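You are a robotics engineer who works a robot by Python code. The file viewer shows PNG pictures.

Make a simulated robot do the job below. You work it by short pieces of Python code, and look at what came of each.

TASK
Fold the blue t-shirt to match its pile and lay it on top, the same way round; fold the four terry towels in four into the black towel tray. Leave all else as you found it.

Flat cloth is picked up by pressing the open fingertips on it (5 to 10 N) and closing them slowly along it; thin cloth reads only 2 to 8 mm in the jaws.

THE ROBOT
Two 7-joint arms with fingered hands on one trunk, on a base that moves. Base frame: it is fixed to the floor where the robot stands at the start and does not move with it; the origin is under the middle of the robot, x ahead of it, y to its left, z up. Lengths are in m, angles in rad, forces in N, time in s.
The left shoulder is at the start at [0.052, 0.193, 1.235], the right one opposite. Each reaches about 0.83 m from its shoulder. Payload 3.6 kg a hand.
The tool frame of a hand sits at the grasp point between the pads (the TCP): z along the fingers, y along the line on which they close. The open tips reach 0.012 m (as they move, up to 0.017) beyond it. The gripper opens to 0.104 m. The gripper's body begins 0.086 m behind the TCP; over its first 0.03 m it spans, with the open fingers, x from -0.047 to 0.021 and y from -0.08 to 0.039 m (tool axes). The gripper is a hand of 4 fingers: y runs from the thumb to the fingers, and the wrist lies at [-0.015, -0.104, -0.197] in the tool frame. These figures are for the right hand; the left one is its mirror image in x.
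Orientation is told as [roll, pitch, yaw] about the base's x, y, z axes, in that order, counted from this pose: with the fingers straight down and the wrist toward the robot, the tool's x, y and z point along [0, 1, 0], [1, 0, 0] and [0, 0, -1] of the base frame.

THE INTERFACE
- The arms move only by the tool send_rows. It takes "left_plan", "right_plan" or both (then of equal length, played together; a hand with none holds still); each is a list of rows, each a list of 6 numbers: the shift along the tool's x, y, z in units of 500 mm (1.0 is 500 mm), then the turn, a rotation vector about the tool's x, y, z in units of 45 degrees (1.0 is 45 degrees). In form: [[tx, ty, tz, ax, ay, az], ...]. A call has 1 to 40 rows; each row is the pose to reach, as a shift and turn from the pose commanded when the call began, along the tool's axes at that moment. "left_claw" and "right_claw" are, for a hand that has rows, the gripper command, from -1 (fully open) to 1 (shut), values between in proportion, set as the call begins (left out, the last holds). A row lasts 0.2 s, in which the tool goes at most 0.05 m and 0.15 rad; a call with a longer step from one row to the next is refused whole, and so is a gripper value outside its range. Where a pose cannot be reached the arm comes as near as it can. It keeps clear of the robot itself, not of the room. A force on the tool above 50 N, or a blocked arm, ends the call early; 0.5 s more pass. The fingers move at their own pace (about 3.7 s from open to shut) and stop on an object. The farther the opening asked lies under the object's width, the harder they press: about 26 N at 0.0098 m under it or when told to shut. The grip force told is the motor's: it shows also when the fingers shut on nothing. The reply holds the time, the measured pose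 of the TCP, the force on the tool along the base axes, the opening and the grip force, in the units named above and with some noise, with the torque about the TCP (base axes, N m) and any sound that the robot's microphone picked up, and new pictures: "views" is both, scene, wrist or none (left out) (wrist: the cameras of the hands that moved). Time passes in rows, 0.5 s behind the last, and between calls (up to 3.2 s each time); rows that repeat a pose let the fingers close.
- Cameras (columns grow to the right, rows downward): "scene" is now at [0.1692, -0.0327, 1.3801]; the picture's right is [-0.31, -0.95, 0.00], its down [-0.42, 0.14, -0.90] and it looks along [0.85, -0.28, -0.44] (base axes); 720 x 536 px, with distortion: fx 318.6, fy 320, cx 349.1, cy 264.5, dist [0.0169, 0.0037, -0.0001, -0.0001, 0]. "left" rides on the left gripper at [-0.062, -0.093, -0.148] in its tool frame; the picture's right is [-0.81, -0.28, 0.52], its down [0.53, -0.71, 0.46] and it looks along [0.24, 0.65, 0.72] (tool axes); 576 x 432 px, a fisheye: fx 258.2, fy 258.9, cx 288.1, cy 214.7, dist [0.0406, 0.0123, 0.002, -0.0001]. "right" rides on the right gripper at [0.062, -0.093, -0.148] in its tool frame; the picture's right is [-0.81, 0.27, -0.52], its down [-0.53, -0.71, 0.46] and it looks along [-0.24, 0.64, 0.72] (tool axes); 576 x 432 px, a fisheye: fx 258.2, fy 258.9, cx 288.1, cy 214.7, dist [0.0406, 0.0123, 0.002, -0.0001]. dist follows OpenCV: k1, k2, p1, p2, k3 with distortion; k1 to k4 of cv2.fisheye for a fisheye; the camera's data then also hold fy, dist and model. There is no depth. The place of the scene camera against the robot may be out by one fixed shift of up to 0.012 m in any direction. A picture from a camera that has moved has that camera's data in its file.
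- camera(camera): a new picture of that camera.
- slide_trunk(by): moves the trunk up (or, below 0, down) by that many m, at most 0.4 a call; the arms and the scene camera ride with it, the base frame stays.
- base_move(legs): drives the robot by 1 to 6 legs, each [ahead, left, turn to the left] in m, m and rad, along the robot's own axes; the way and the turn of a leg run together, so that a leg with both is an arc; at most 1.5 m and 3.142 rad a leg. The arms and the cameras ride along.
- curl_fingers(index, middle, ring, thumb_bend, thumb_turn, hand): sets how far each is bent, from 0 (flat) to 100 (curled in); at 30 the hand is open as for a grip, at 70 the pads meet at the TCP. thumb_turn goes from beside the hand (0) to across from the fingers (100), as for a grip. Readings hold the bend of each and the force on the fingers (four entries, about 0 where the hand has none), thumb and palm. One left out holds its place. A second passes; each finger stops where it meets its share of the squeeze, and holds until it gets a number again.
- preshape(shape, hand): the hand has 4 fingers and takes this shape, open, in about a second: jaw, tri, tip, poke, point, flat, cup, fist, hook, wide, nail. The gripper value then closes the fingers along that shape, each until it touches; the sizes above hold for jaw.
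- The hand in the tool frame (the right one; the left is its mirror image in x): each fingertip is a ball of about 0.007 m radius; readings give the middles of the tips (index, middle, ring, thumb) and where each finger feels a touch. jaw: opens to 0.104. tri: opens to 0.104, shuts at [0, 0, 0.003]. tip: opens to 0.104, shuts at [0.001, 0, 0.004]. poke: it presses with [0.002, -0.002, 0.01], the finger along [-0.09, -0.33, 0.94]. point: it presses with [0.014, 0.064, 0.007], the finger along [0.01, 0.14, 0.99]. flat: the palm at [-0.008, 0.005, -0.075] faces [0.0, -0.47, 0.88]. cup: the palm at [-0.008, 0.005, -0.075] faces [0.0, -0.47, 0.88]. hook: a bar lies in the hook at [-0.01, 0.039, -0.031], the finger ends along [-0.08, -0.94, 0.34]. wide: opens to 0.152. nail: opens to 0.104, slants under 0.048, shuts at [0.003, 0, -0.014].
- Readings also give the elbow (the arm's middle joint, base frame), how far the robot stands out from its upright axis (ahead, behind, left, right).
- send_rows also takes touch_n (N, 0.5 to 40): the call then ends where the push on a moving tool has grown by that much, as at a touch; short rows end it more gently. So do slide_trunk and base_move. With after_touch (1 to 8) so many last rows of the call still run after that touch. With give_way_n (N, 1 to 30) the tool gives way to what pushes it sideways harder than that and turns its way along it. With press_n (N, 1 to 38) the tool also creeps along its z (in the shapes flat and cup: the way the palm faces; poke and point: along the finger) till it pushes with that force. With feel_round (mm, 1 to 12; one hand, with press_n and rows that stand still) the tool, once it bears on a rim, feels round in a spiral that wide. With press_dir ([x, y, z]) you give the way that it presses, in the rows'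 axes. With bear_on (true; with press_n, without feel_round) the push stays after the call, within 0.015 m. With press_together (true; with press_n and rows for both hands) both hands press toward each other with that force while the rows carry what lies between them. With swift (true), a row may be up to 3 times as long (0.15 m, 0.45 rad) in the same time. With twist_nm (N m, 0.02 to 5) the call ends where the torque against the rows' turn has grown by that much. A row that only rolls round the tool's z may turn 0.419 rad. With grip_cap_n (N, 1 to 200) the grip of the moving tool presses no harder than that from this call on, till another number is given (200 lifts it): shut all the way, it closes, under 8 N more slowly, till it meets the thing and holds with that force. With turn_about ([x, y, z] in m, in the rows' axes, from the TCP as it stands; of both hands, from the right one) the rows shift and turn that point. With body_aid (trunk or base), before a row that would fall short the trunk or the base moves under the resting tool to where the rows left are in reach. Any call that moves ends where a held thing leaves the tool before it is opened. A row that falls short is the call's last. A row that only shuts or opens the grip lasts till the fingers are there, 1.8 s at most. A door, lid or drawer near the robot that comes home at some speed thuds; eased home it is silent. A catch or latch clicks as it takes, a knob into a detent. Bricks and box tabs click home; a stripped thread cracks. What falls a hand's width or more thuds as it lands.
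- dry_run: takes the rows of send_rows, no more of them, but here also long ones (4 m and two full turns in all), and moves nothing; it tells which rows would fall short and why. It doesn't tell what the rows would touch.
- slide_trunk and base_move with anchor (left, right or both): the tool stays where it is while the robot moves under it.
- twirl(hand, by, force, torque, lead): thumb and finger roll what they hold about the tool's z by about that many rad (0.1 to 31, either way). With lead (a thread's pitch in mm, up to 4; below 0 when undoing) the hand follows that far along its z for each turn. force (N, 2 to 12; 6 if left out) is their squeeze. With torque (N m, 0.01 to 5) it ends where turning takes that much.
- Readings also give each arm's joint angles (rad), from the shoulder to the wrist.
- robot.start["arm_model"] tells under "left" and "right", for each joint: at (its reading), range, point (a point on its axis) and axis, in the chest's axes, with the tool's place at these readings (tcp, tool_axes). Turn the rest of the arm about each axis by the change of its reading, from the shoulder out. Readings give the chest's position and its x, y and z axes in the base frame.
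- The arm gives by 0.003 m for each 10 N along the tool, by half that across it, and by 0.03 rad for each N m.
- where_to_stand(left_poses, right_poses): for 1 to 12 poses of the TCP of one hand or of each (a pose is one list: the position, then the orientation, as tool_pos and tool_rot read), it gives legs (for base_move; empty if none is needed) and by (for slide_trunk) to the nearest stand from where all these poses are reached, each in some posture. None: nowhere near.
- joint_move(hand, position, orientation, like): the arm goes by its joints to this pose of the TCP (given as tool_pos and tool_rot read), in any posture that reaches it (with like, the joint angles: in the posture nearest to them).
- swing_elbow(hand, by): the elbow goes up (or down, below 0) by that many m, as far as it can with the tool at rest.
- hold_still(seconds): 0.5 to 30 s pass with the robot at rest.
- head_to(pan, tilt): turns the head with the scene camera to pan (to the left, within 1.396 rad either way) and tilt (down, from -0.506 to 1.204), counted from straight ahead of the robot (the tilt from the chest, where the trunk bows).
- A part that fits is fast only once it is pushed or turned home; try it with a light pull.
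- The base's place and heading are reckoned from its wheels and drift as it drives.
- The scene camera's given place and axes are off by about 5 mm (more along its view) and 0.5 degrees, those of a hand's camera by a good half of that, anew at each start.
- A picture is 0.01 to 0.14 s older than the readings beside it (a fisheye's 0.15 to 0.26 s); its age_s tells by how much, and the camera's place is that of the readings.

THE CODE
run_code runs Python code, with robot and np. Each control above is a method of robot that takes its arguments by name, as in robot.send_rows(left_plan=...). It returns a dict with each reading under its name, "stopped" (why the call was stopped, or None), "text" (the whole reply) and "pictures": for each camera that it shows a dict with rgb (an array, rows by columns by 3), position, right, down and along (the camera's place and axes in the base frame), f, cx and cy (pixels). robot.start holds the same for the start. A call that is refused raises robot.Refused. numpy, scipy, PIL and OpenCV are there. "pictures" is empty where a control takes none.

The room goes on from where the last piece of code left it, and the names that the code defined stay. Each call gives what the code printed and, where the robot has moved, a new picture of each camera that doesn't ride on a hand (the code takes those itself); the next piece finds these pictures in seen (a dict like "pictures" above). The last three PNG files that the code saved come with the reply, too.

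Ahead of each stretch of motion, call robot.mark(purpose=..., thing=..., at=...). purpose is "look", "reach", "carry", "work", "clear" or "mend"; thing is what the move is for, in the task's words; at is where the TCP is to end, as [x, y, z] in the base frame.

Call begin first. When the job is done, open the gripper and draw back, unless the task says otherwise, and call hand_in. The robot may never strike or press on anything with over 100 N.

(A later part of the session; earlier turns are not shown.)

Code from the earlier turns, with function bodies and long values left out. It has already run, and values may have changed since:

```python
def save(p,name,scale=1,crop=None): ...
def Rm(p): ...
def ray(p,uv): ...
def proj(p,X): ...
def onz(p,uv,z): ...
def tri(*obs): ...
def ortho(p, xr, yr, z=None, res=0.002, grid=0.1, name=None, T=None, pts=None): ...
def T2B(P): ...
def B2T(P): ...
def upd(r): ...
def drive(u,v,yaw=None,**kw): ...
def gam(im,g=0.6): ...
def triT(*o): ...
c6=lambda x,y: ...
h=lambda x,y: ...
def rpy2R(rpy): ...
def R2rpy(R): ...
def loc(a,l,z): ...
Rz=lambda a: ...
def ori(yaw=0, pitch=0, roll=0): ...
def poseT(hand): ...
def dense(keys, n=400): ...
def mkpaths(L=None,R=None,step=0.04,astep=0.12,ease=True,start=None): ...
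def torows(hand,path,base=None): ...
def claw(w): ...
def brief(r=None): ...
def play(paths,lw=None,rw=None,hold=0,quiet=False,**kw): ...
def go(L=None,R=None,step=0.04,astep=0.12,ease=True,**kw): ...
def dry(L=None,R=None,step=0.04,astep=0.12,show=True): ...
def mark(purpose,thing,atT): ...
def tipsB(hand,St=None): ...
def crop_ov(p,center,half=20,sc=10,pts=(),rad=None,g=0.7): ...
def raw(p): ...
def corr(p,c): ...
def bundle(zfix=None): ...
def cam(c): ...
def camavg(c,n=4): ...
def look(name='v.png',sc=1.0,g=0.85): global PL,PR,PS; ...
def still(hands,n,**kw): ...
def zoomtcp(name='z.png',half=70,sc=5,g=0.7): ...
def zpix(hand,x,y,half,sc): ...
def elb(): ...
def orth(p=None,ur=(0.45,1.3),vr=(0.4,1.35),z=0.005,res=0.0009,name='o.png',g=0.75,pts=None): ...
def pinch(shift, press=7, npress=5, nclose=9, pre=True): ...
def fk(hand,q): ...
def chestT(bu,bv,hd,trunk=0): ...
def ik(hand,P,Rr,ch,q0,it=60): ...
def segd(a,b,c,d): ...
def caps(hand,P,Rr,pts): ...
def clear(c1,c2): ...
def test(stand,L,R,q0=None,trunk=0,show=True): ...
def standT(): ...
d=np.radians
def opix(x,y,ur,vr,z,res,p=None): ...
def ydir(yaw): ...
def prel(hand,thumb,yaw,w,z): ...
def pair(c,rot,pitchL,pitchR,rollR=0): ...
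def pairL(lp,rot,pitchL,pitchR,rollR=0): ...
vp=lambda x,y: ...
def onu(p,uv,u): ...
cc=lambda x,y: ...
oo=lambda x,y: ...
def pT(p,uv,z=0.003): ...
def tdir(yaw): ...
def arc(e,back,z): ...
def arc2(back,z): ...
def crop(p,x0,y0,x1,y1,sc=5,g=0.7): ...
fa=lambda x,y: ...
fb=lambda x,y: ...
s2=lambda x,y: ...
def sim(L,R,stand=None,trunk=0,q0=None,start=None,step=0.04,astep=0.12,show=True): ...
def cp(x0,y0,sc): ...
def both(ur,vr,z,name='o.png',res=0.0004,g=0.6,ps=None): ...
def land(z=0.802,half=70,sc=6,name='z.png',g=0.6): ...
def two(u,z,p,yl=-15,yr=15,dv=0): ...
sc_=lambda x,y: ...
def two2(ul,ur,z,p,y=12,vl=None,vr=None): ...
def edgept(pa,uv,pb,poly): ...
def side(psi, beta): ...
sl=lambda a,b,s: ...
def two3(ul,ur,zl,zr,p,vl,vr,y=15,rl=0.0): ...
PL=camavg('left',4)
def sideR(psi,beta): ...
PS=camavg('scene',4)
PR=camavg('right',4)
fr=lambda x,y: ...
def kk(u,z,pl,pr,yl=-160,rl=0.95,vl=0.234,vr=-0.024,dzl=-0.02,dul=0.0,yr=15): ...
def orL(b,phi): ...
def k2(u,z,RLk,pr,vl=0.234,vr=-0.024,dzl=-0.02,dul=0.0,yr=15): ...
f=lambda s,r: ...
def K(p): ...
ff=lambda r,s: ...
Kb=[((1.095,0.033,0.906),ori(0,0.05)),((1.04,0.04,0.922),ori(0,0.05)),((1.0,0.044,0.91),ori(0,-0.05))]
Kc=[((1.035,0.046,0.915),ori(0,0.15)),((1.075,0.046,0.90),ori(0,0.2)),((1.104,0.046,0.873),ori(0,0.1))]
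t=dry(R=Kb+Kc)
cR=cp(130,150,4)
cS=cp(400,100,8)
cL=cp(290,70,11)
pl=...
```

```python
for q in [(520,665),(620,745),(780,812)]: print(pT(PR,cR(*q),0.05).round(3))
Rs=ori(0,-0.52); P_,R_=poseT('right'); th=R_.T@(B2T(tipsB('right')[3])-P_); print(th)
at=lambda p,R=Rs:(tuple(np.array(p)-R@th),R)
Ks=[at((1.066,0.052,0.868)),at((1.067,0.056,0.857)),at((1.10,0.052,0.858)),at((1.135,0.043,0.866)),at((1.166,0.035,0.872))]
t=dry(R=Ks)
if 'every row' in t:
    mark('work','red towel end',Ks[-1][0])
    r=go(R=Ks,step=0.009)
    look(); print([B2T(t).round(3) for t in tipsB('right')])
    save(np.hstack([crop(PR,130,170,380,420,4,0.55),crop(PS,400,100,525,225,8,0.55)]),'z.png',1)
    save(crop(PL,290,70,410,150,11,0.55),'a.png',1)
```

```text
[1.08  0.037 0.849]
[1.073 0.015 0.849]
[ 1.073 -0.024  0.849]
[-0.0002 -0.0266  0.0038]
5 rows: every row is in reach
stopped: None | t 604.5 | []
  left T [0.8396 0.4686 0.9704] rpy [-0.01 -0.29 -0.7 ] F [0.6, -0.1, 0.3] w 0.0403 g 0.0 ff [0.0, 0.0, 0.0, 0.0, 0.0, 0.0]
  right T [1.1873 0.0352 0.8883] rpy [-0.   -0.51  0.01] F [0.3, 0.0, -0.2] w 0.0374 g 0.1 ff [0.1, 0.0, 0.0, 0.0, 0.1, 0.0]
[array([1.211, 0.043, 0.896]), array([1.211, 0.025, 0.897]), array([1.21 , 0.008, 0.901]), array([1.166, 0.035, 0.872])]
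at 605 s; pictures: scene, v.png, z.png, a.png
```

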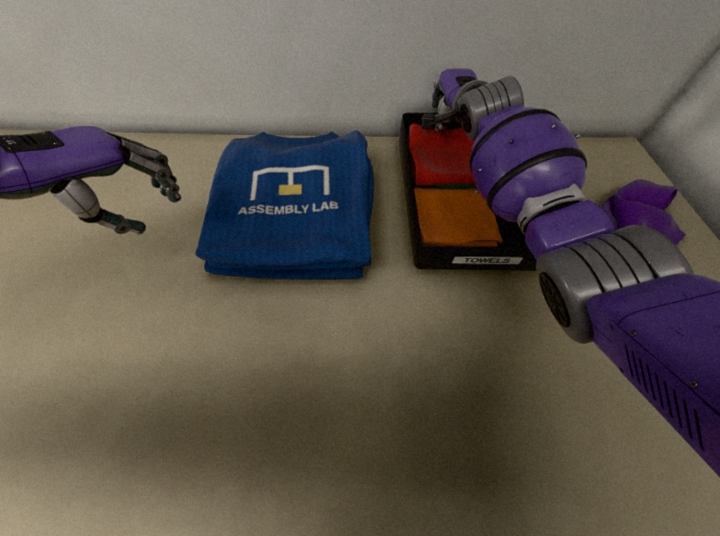

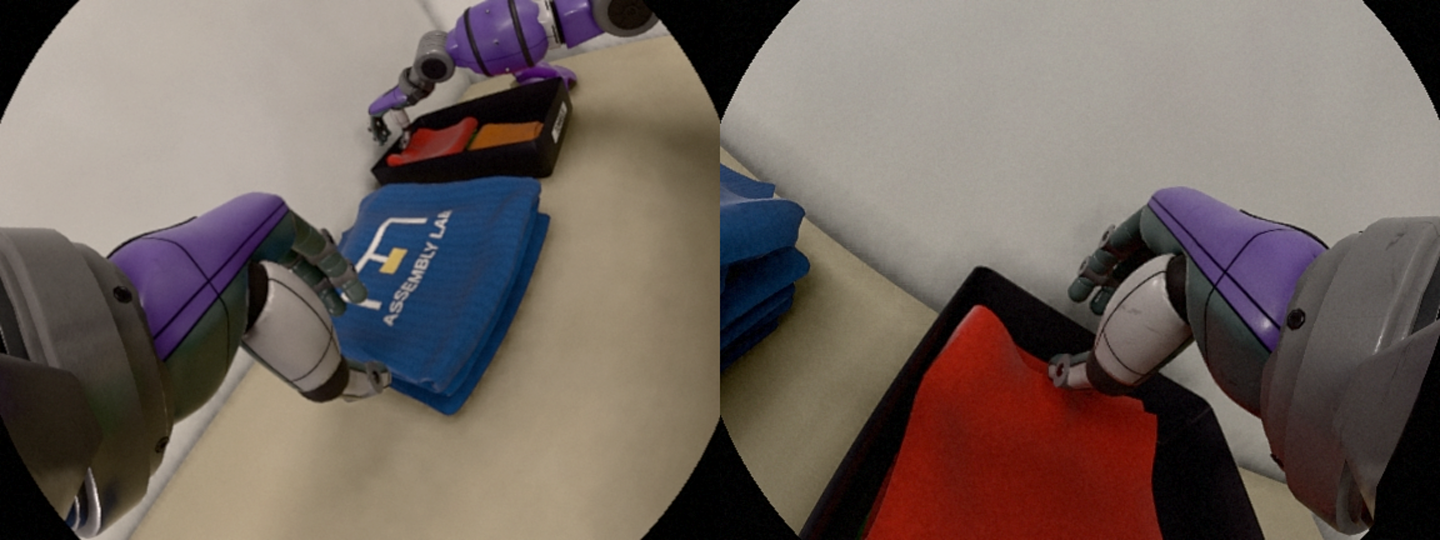

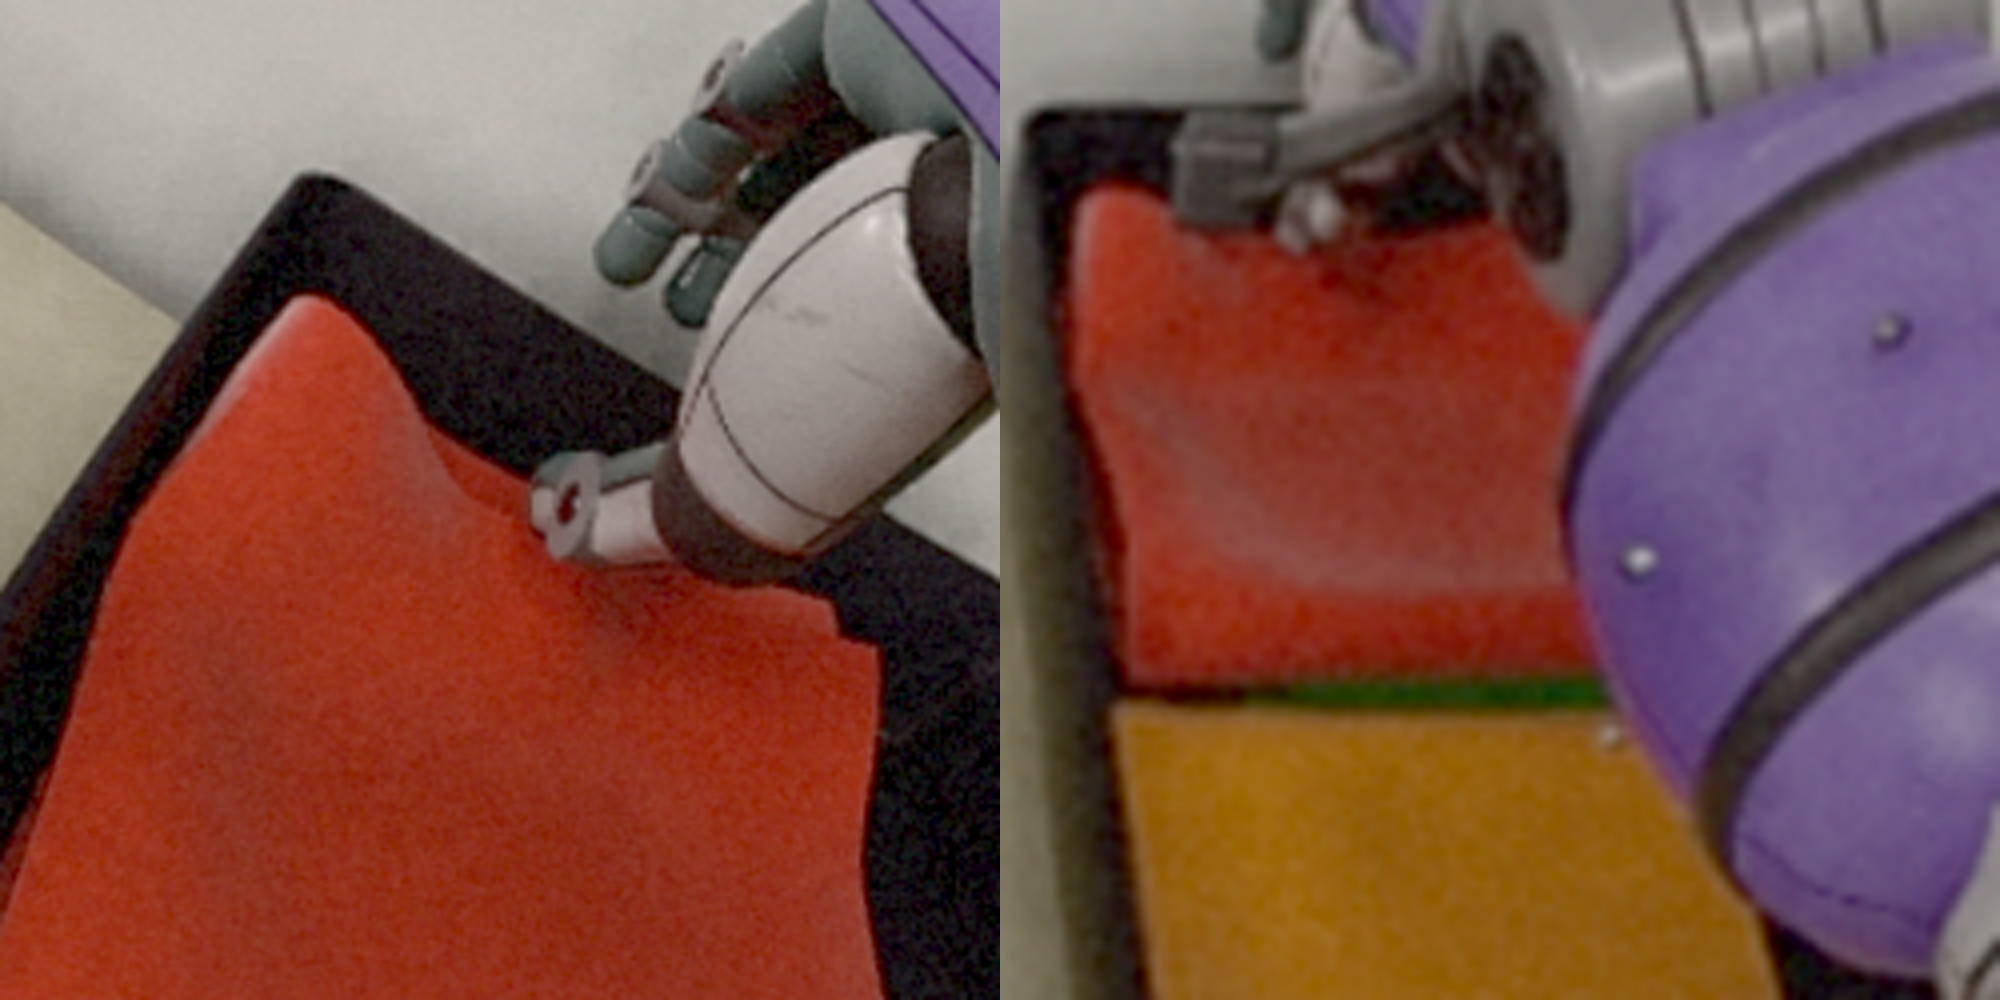

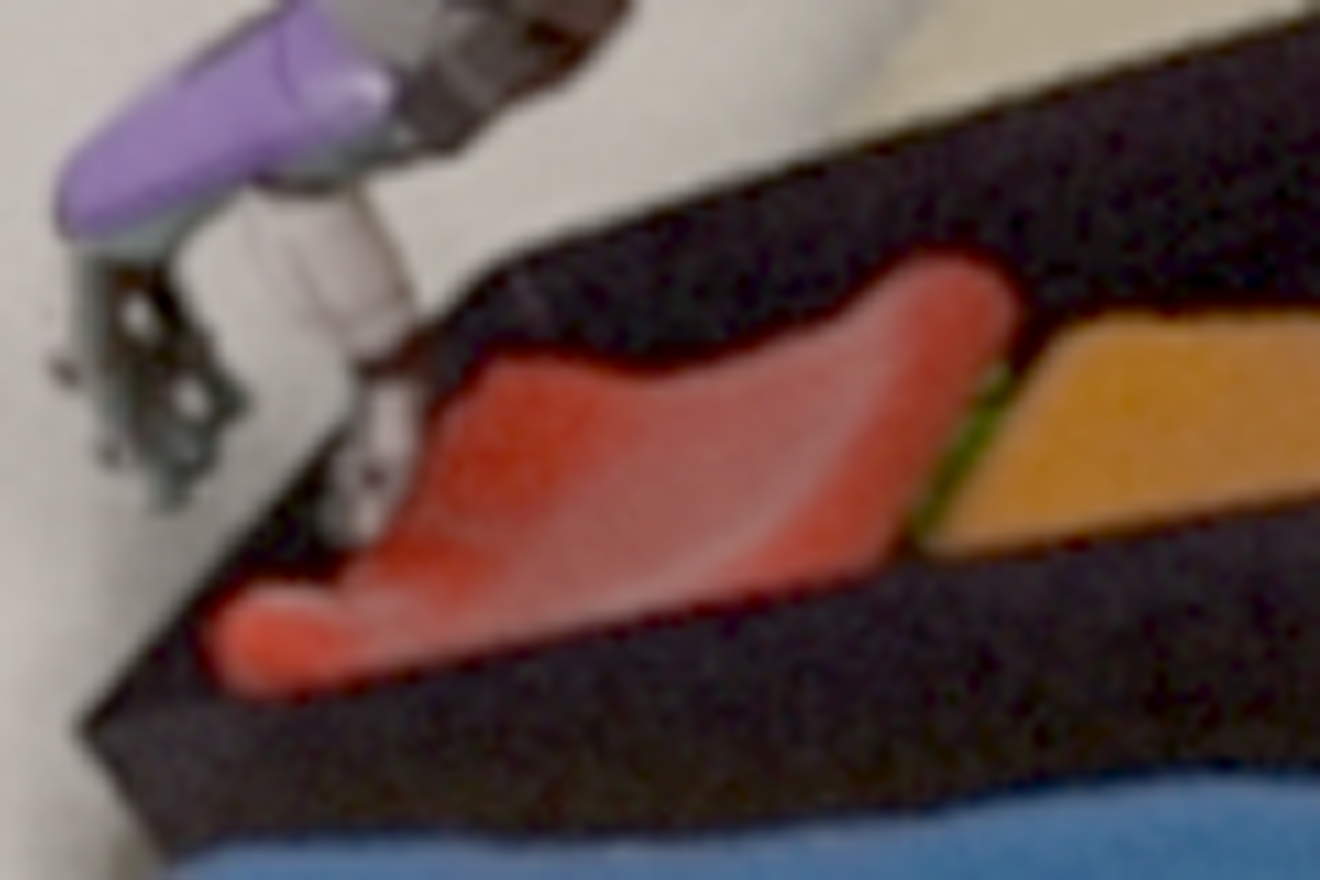

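```python
Kr=[((1.18,0.03,0.925),ori(0,-0.5)),((1.11,-0.04,1.0),ori(d(-10),-0.35)),((0.98,-0.17,1.03),ori(d(-25),-0.15))]
t=dry(R=Kr); sim(None,Kr,trunk=-0.05)
if 'every row' in t:
    mark('reach','purple towel',(0.98,-0.17,1.03))
    r=go(R=Kr,step=0.035,rw=0.045); elb()
    look()
    save(crop(PS,390,90,720,300,4,0.6),'z.png',1)
```

```text
10 rows: every row is in reach
sim: max err [0.     0.0001] min clear 0.265 min elbow z [1.1965 1.0064] R elbow v min -0.16 j4 max [2.22 1.78] q end [ 0.6  1.6 -0.4  2.2  1.6 -0.4 -0.1] [ 1.1  0.6 -0.1  1.8  0.3 -1.7  0.4]
stopped: None | t 607.3 | []
  left T [0.8396 0.4685 0.9704] rpy [-0.01 -0.29 -0.7 ] F [0.6, -0.2, 0.0] w 0.0403 g 0.2 ff [0.1, 0.1, 0.0, 0.0, 0.0, 0.0]
  right T [ 0.9791 -0.17    1.0285] rpy [ 0.01 -0.15 -0.44] F [0.2, 0.3, -0.4] w 0.0446 g 0.1 ff [0.0, 0.0, 0.0, 0.0, 0.0, 0.0]
  elbows T [0.4872 0.7276 1.19  ] [ 0.6444 -0.1576  1.007 ]
at 607 s; pictures: scene, v.png, z.png
```

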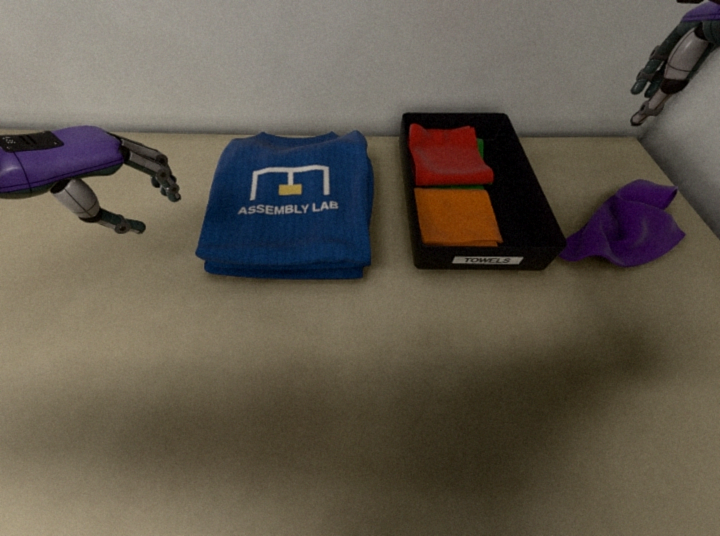

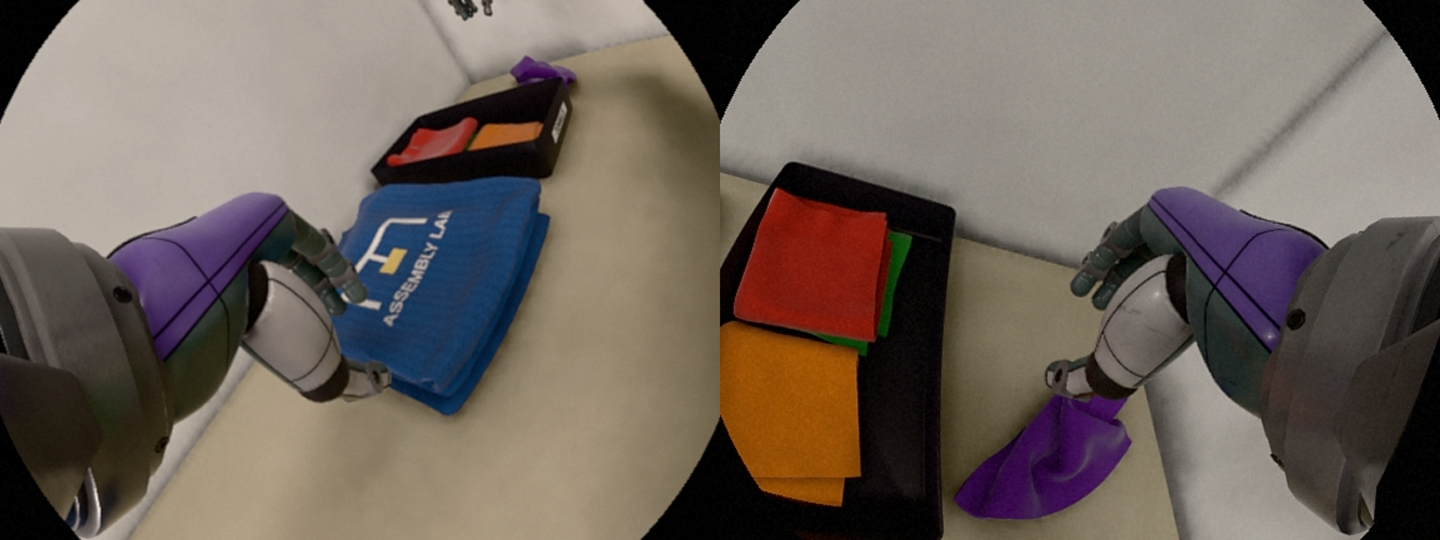

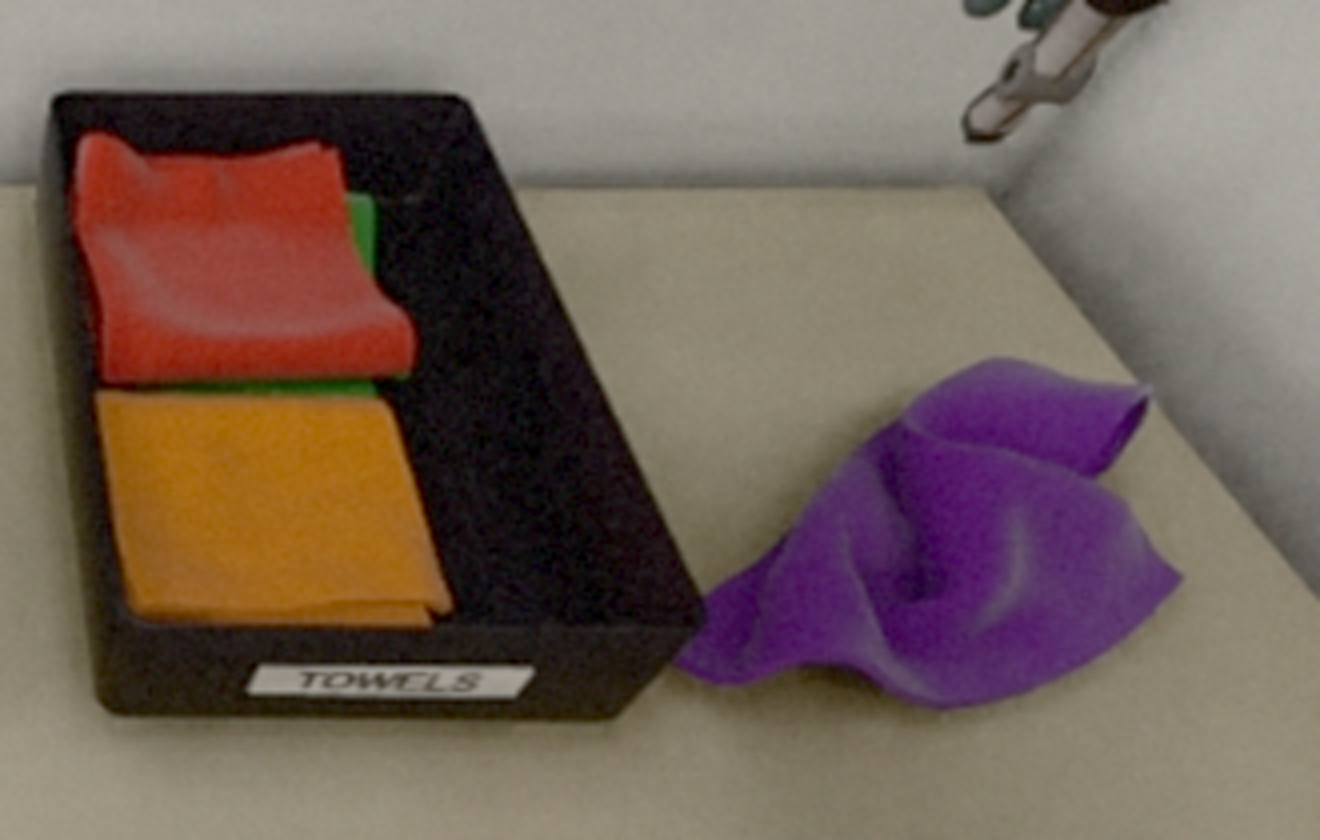

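```python
save(crop(PR,175,295,345,425,9,0.5),'a.png',1)
save(crop(PS,545,165,700,280,9,0.5),'b.png',1)
both((0.82,1.12),(-0.45,-0.1),0.008,res=0.0004,ps=(PS,PR),g=0.5); import os; os.remove('_t.png')
```

```text
at 607 s; pictures: a.png, b.png, o.png
```

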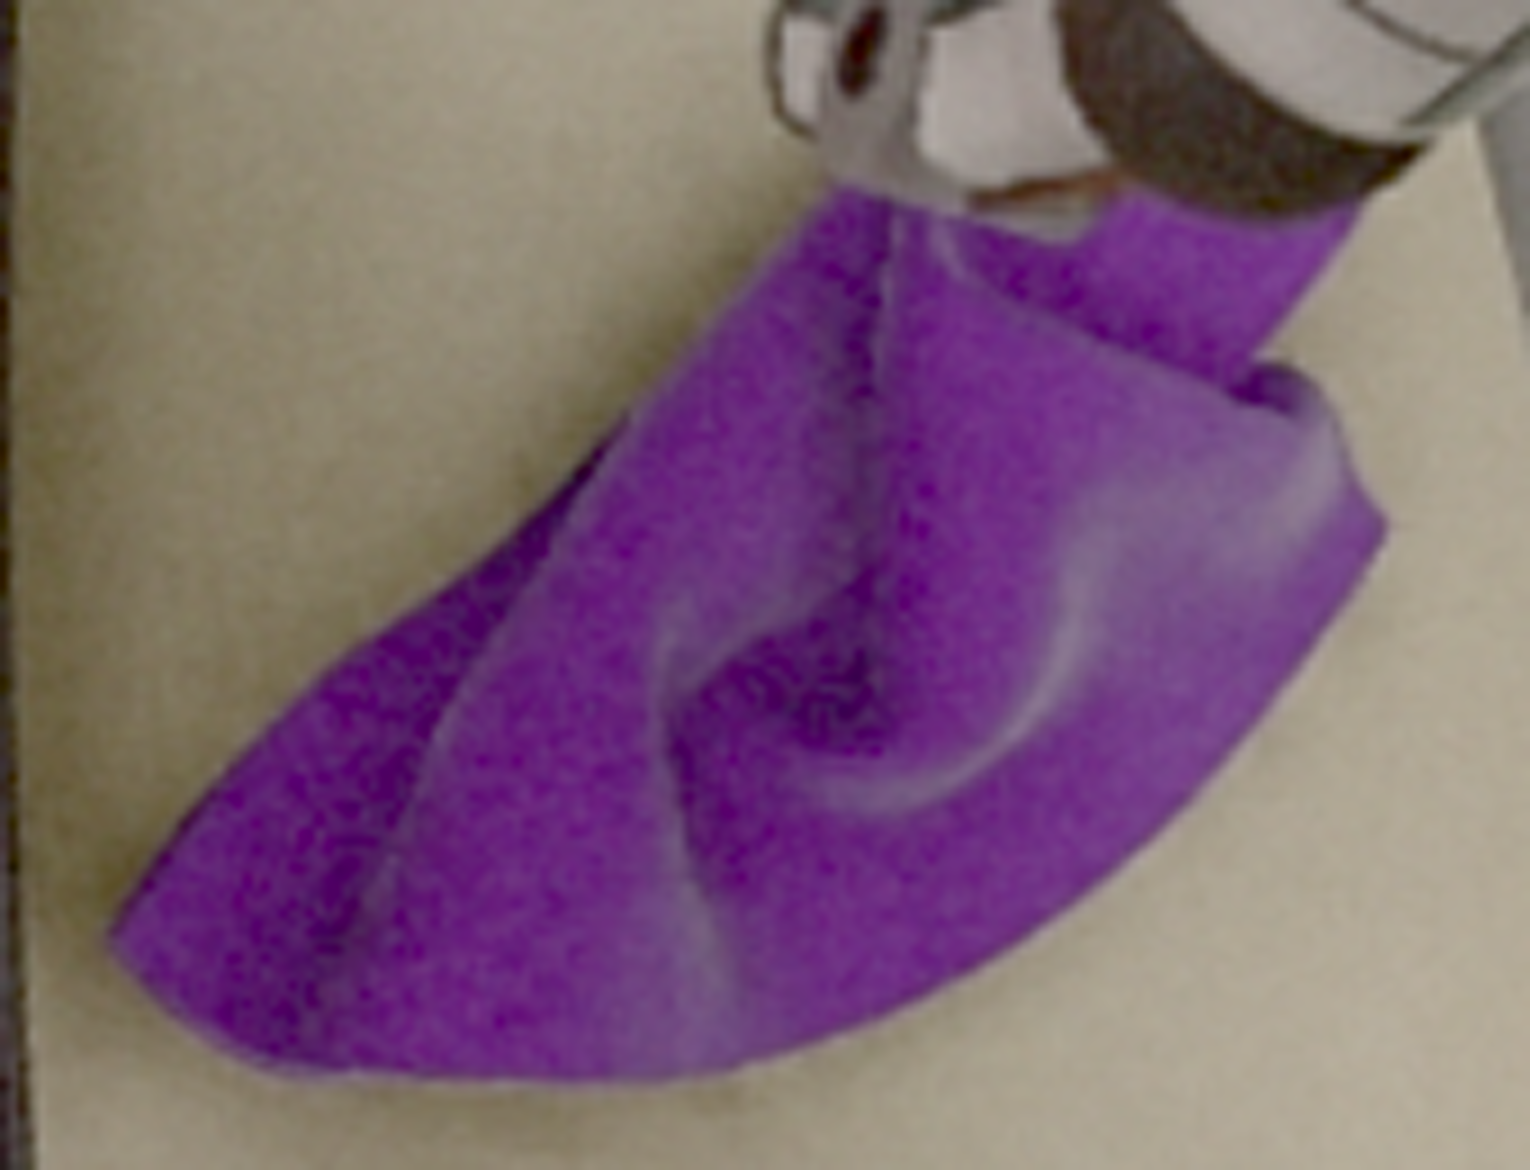

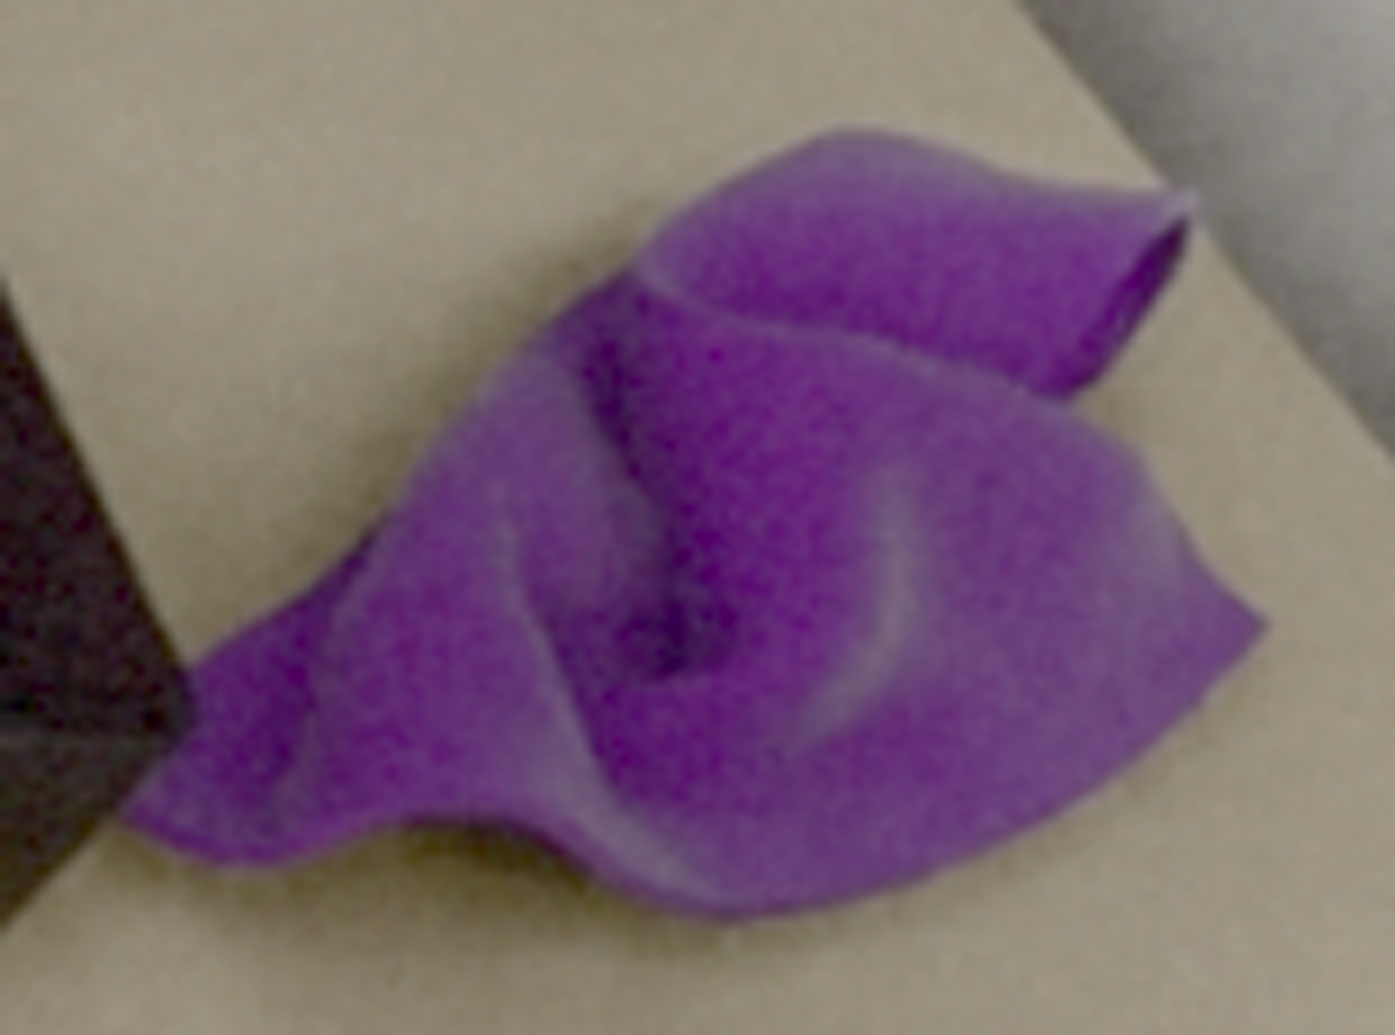

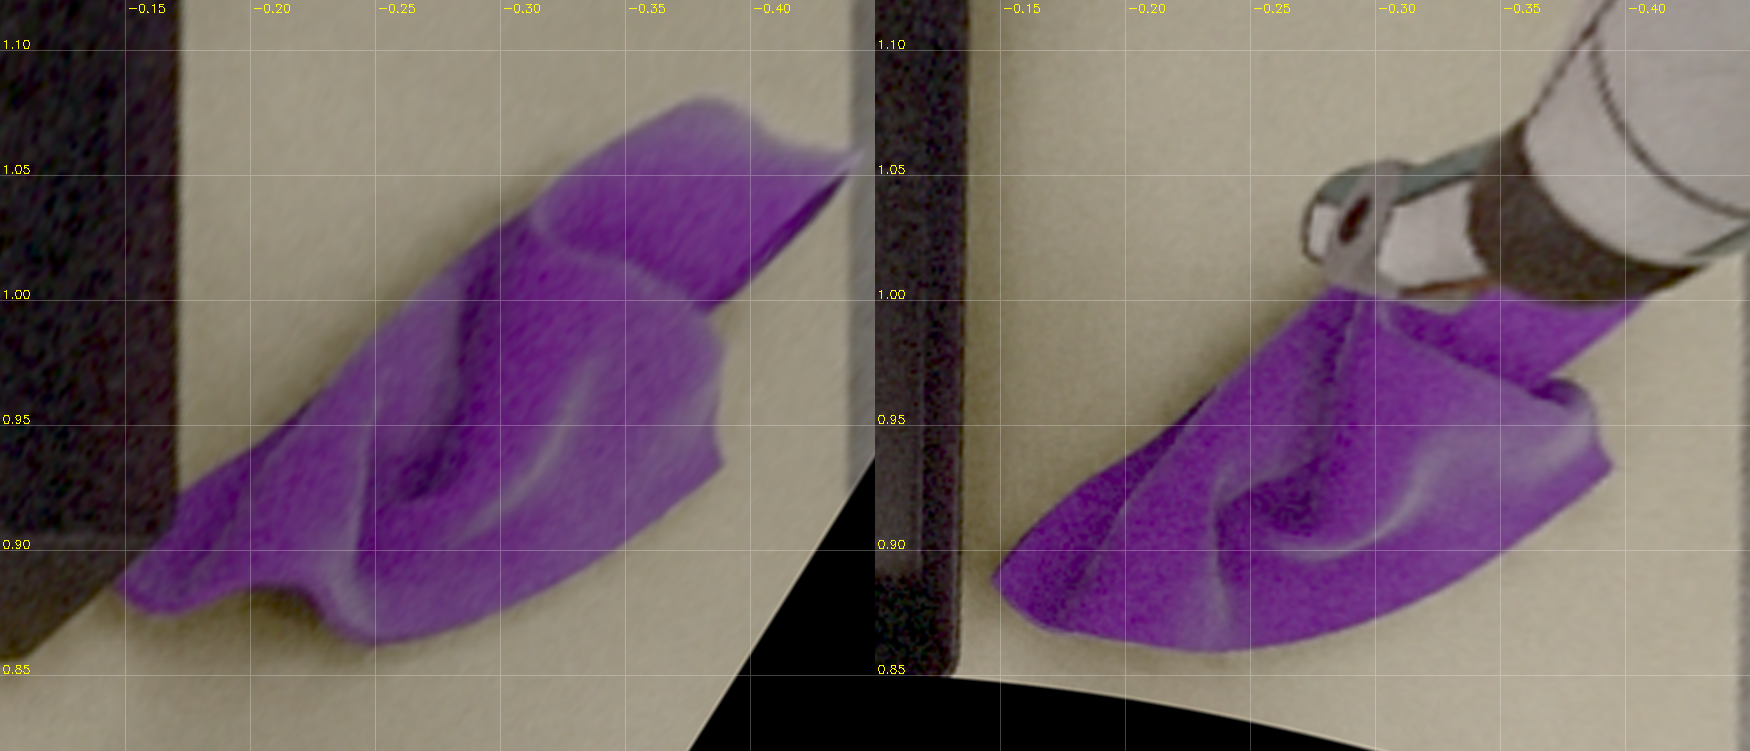

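```python
PR0=PR; PS0=PS
Kr=[((0.975,-0.29,0.965),ori(d(-15),-0.1)),((0.962,-0.362,0.905),ori(d(-5),-0.05))]
t=dry(R=Kr+[((0.95,-0.365,0.82),ori(0,-0.025))]); sim(None,Kr,trunk=-0.05)
if 'every row' in t:
    mark('reach','purple towel corner',(0.95,-0.365,0.82))
    r=go(R=Kr,step=0.035); elb()
    look()
    save(crop(PR,170,230,400,420,7,0.5),'a.png',1)
```

```text
9 rows: every row is in reach
sim: max err [0.     0.0001] min clear 0.265 min elbow z [1.1964 1.0098] R elbow v min -0.21 j4 max [2.22 1.75] q end [ 0.6  1.6 -0.4  2.2  1.6 -0.4 -0.1] [ 1.1  0.8  0.1  0.9  0.9 -1.2 -0.5]
stopped: None | t 609.4 | []
  left T [0.8396 0.4686 0.9704] rpy [-0.01 -0.29 -0.7 ] F [0.5, -0.3, 0.2] w 0.0403 g 0.0 ff [0.1, 0.0, 0.1, 0.0, 0.0, 0.0]
  right T [ 0.961  -0.3624  0.9062] rpy [-0.01 -0.05 -0.09] F [0.5, 0.2, -0.4] w 0.0446 g 0.1 ff [0.0, 0.0, 0.0, 0.0, 0.0, 0.1]
  elbows T [0.4872 0.7276 1.19  ] [ 0.6119 -0.2066  1.04  ]
at 609 s; pictures: scene, v.png, a.png
```

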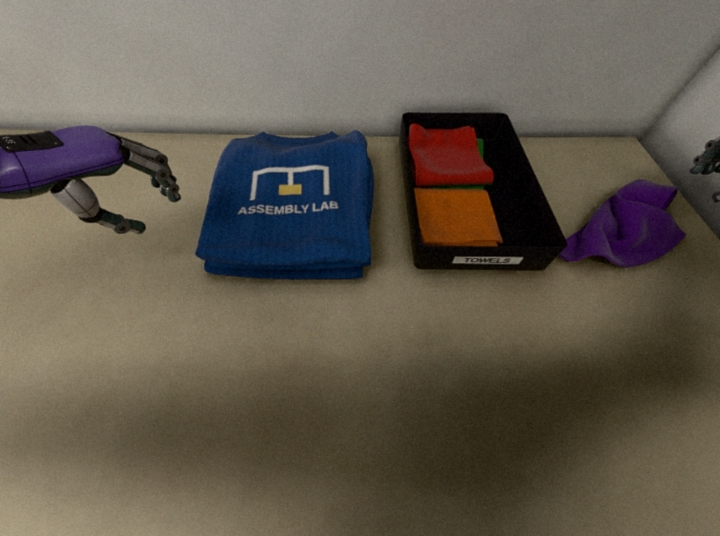

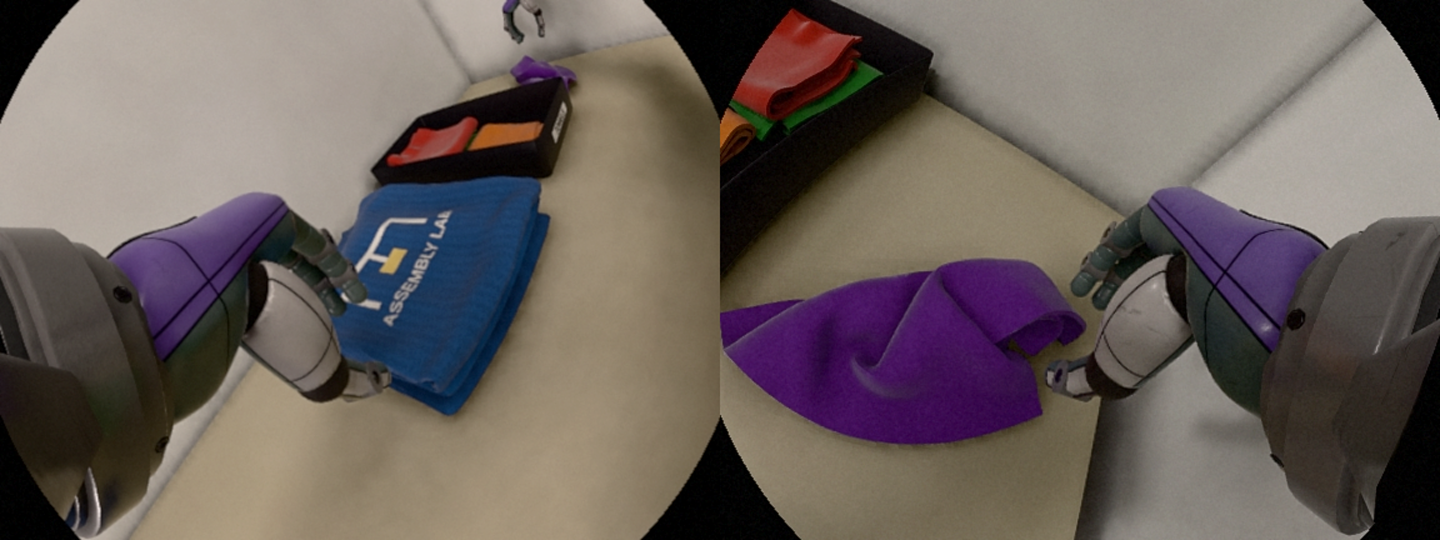

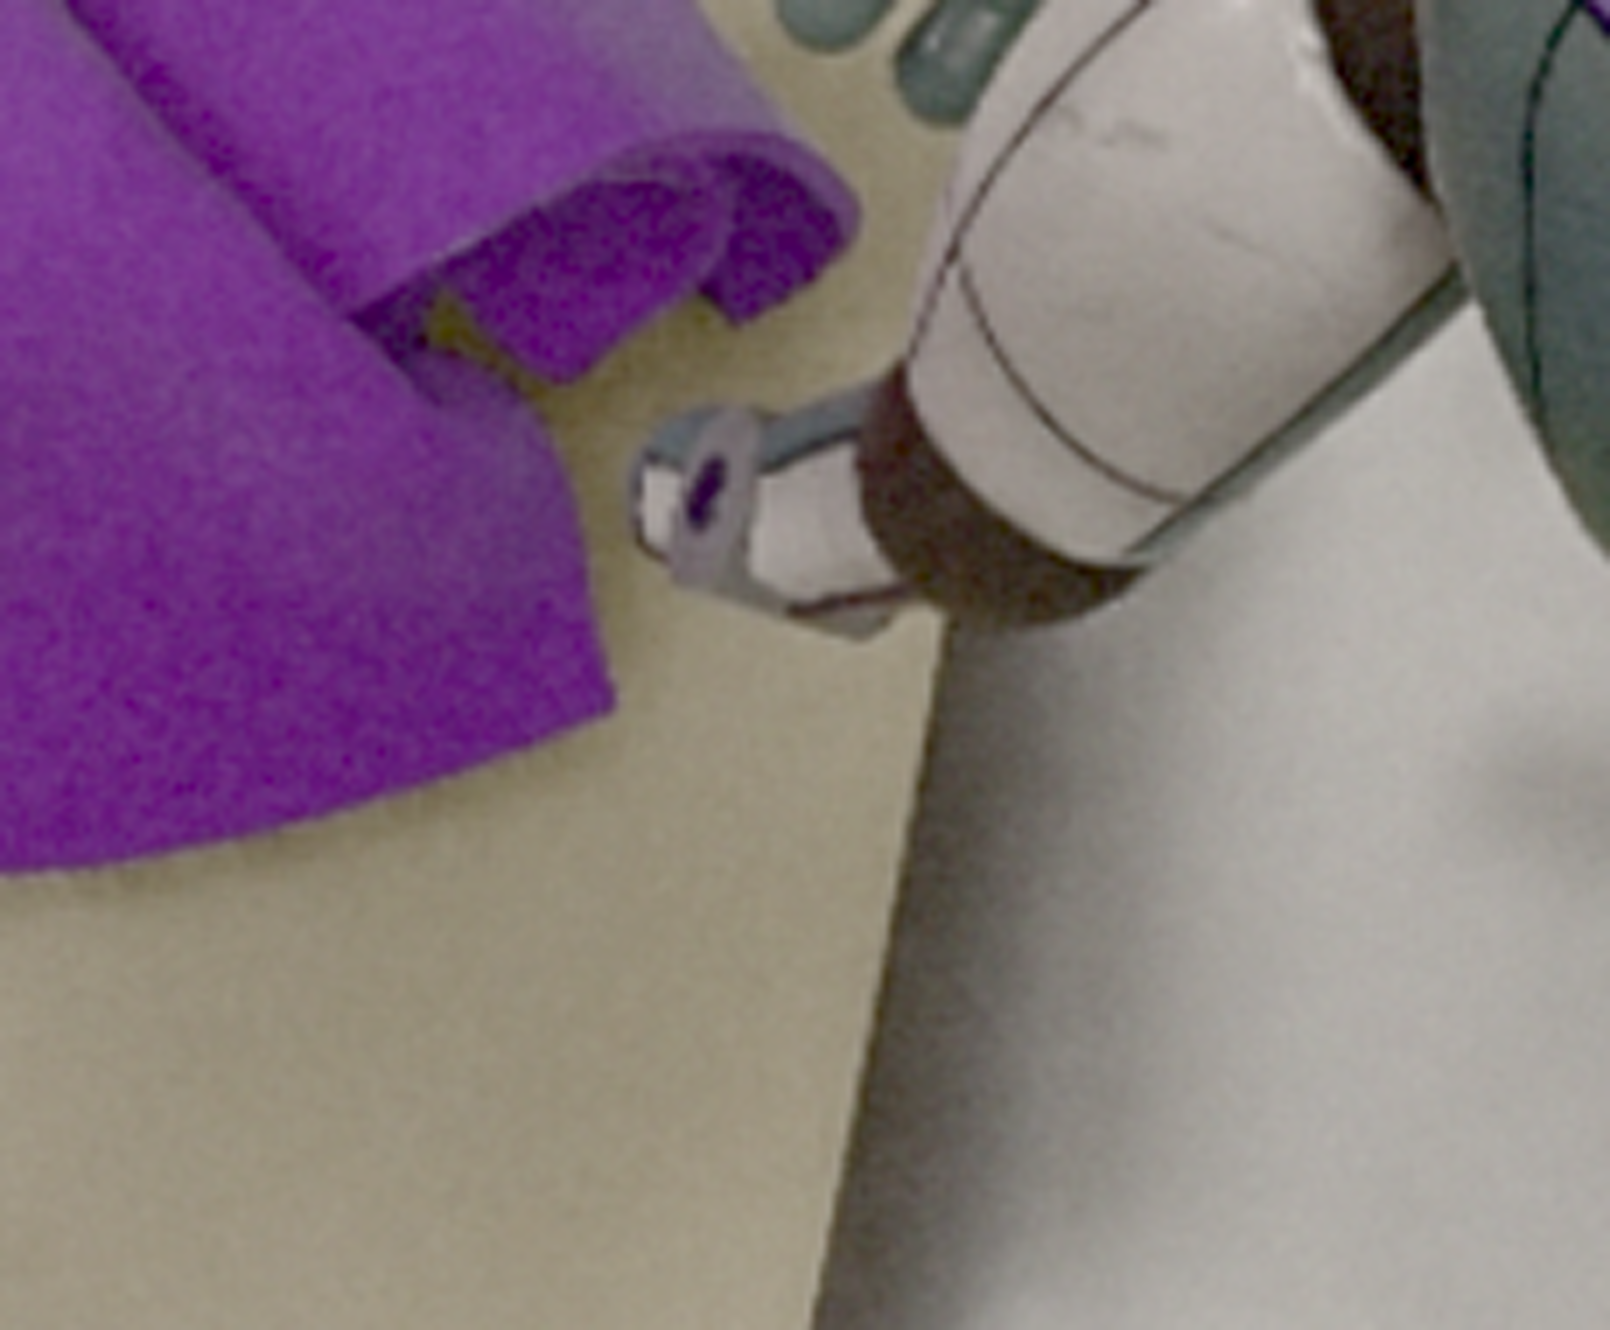

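```python
c1=cp(170,230,7); c0=cp(175,295,9); cS=cp(545,165,9)
print('B',triT((PR,c1(614,710)),(PR0,c0(1387,527)),(PS0,cS(1267,623))))
pl=[c1(*q) for q in [(614,710),(595,610),(580,510),(555,440),(530,400),(490,368),(440,348)]]
for q in [(1360,490),(1343,455),(1335,415),(1310,380),(1275,363)]: print('side edge',edgept(PR0,c0(*q),PR,pl))
print('kink',triT((PR,c1(438,402)),(PR0,c0(1290,415))))
pl2=[c1(*q) for q in [(438,402),(352,316),(250,205),(150,95),(65,0)]]
for q in [(1240,398),(1150,358),(1050,318)]: print('ridge',edgept(PR0,c0(*q),PR,pl2))
for q in [(1130,450),(1040,398),(940,358)]: print('ridge S',edgept(PS0,cS(*q),PR,pl2+[c1(530,400)]))
pl3=[c1(*q) for q in [(614,710),(450,775),(300,822),(150,857),(0,875)]]
for q in [(1300,650),(1200,780),(1100,880)]: print('near edge',edgept(PR0,c0(*q),PR,pl3))
pl4=[c1(*q) for q in [(352,316),(450,255),(560,190),(650,140),(750,130),(830,170),(860,215)]]
for q in [(1250,355),(1300,290),(1350,215)]: print('lobe edge',edgept(PR0,c0(*q),PR,pl4))
```

```text
B (array([ 0.9344, -0.3937,  0.8062]), [[-1.0, -0.1], [-0.9, -0.7], [2.1, 0.1]])
side edge (array([ 0.9414, -0.3931,  0.8034]), np.float64(0.3))
side edge (array([ 0.9484, -0.3872,  0.8072]), np.float64(0.2))
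side edge (array([ 0.9551, -0.3788,  0.8166]), np.float64(0.2))
side edge (array([ 0.9564, -0.3434,  0.8512]), np.float64(0.1))
side edge (array([ 0.9624, -0.3479,  0.838 ]), np.float64(0.1))
kink (array([ 0.9526, -0.3453,  0.8426]), [[-0.7, 0.5], [0.2, -0.4]])
ridge (array([ 0.9583, -0.3428,  0.8334]), np.float64(2.1))
ridge (array([ 0.9698, -0.3373,  0.8169]), np.float64(1.1))
ridge (array([ 0.9923, -0.3613,  0.7557]), np.float64(1.3))
ridge S (array([ 0.9539, -0.3473,  0.838 ]), np.float64(2.7))
ridge S (array([ 0.959 , -0.3274,  0.8459]), np.float64(0.4))
ridge S (array([ 0.9651, -0.308 ,  0.8507]), np.float64(0.3))
near edge (array([ 0.9121, -0.3657,  0.8078]), np.float64(0.2))
near edge (array([ 0.8922, -0.3363,  0.8087]), np.float64(0.1))
near edge (array([ 0.881 , -0.3208,  0.7968]), np.float64(7.7))
lobe edge (array([ 0.9624, -0.3344,  0.8474]), np.float64(0.2))
lobe edge (array([ 0.9716, -0.3417,  0.8556]), np.float64(0.1))
lobe edge (array([ 0.9829, -0.3507,  0.8625]), np.float64(0.1))
at 609 s; pictures: none, as the robot has not moved
```

```python
def vline(obs):
    A=[];b=[]
    for p,uv in obs:
        o=B2T(p['position']); r_=B2T(ray(p,uv))[0]; n=np.array([-r_[1],r_[0]]); n/=np.linalg.norm(n); A.append(n); b.append(n@o[:2])
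    x=np.linalg.lstsq(np.array(A),np.array(b),rcond=None)[0]; return x,np.array(A)@x-b
print(vline([(PR,vp(1195,185)),(PR,vp(1300,88)),(PR0,vp(1225,182)),(PR0,vp(1330,85)),(PL,vp(462,68)),(PS,(655,122)),(PS,(700,68))]))
print('table right edge',pT(PR,vp(1098,410),0),pT(PR,vp(1078,535),0))
Rp=ori(d(-35),-0.025); Gp=np.array([0.9555,-0.381,0.822])
tj=np.array([[0.006,0.029,0.005],[-0.011,0.029,0.005],[-0.027,0.029,0.001],[0,-0.029,0.004]])
W=Gp+tj@Rp.T; print(W.round(3))
W0=W.copy(); W0[:,2]=[0.8,0.8,0.8,0.815]
a=crop_ov(PR,(250,300),75,7,pts=[T2B(w) for w in W0],rad=0.007,g=0.5)
b=crop_ov(PR0,(320,345),52,10,pts=[T2B(w) for w in W0],rad=0.007,g=0.5)
save(np.hstack([a[:1040],b]),'z.png',1)
```

```text
(array([ 1.2597, -0.4941]), array([ 0.0026, -0.0022, -0.0006,  0.0031, -0.0006,  0.0006, -0.003 ]))
table right edge [ 0.9581 -0.4522  0.799 ] [ 0.8451 -0.4547  0.799 ]
[[ 0.983 -0.393  0.818]
 [ 0.973 -0.407  0.818]
 [ 0.964 -0.42   0.822]
 [ 0.932 -0.364  0.817]]
at 609 s; pictures: none, as the robot has not moved
```

```python
save(np.hstack([a[:1040],b]),'z.png',0.9)
```

```text
at 609 s; pictures: z.png
```

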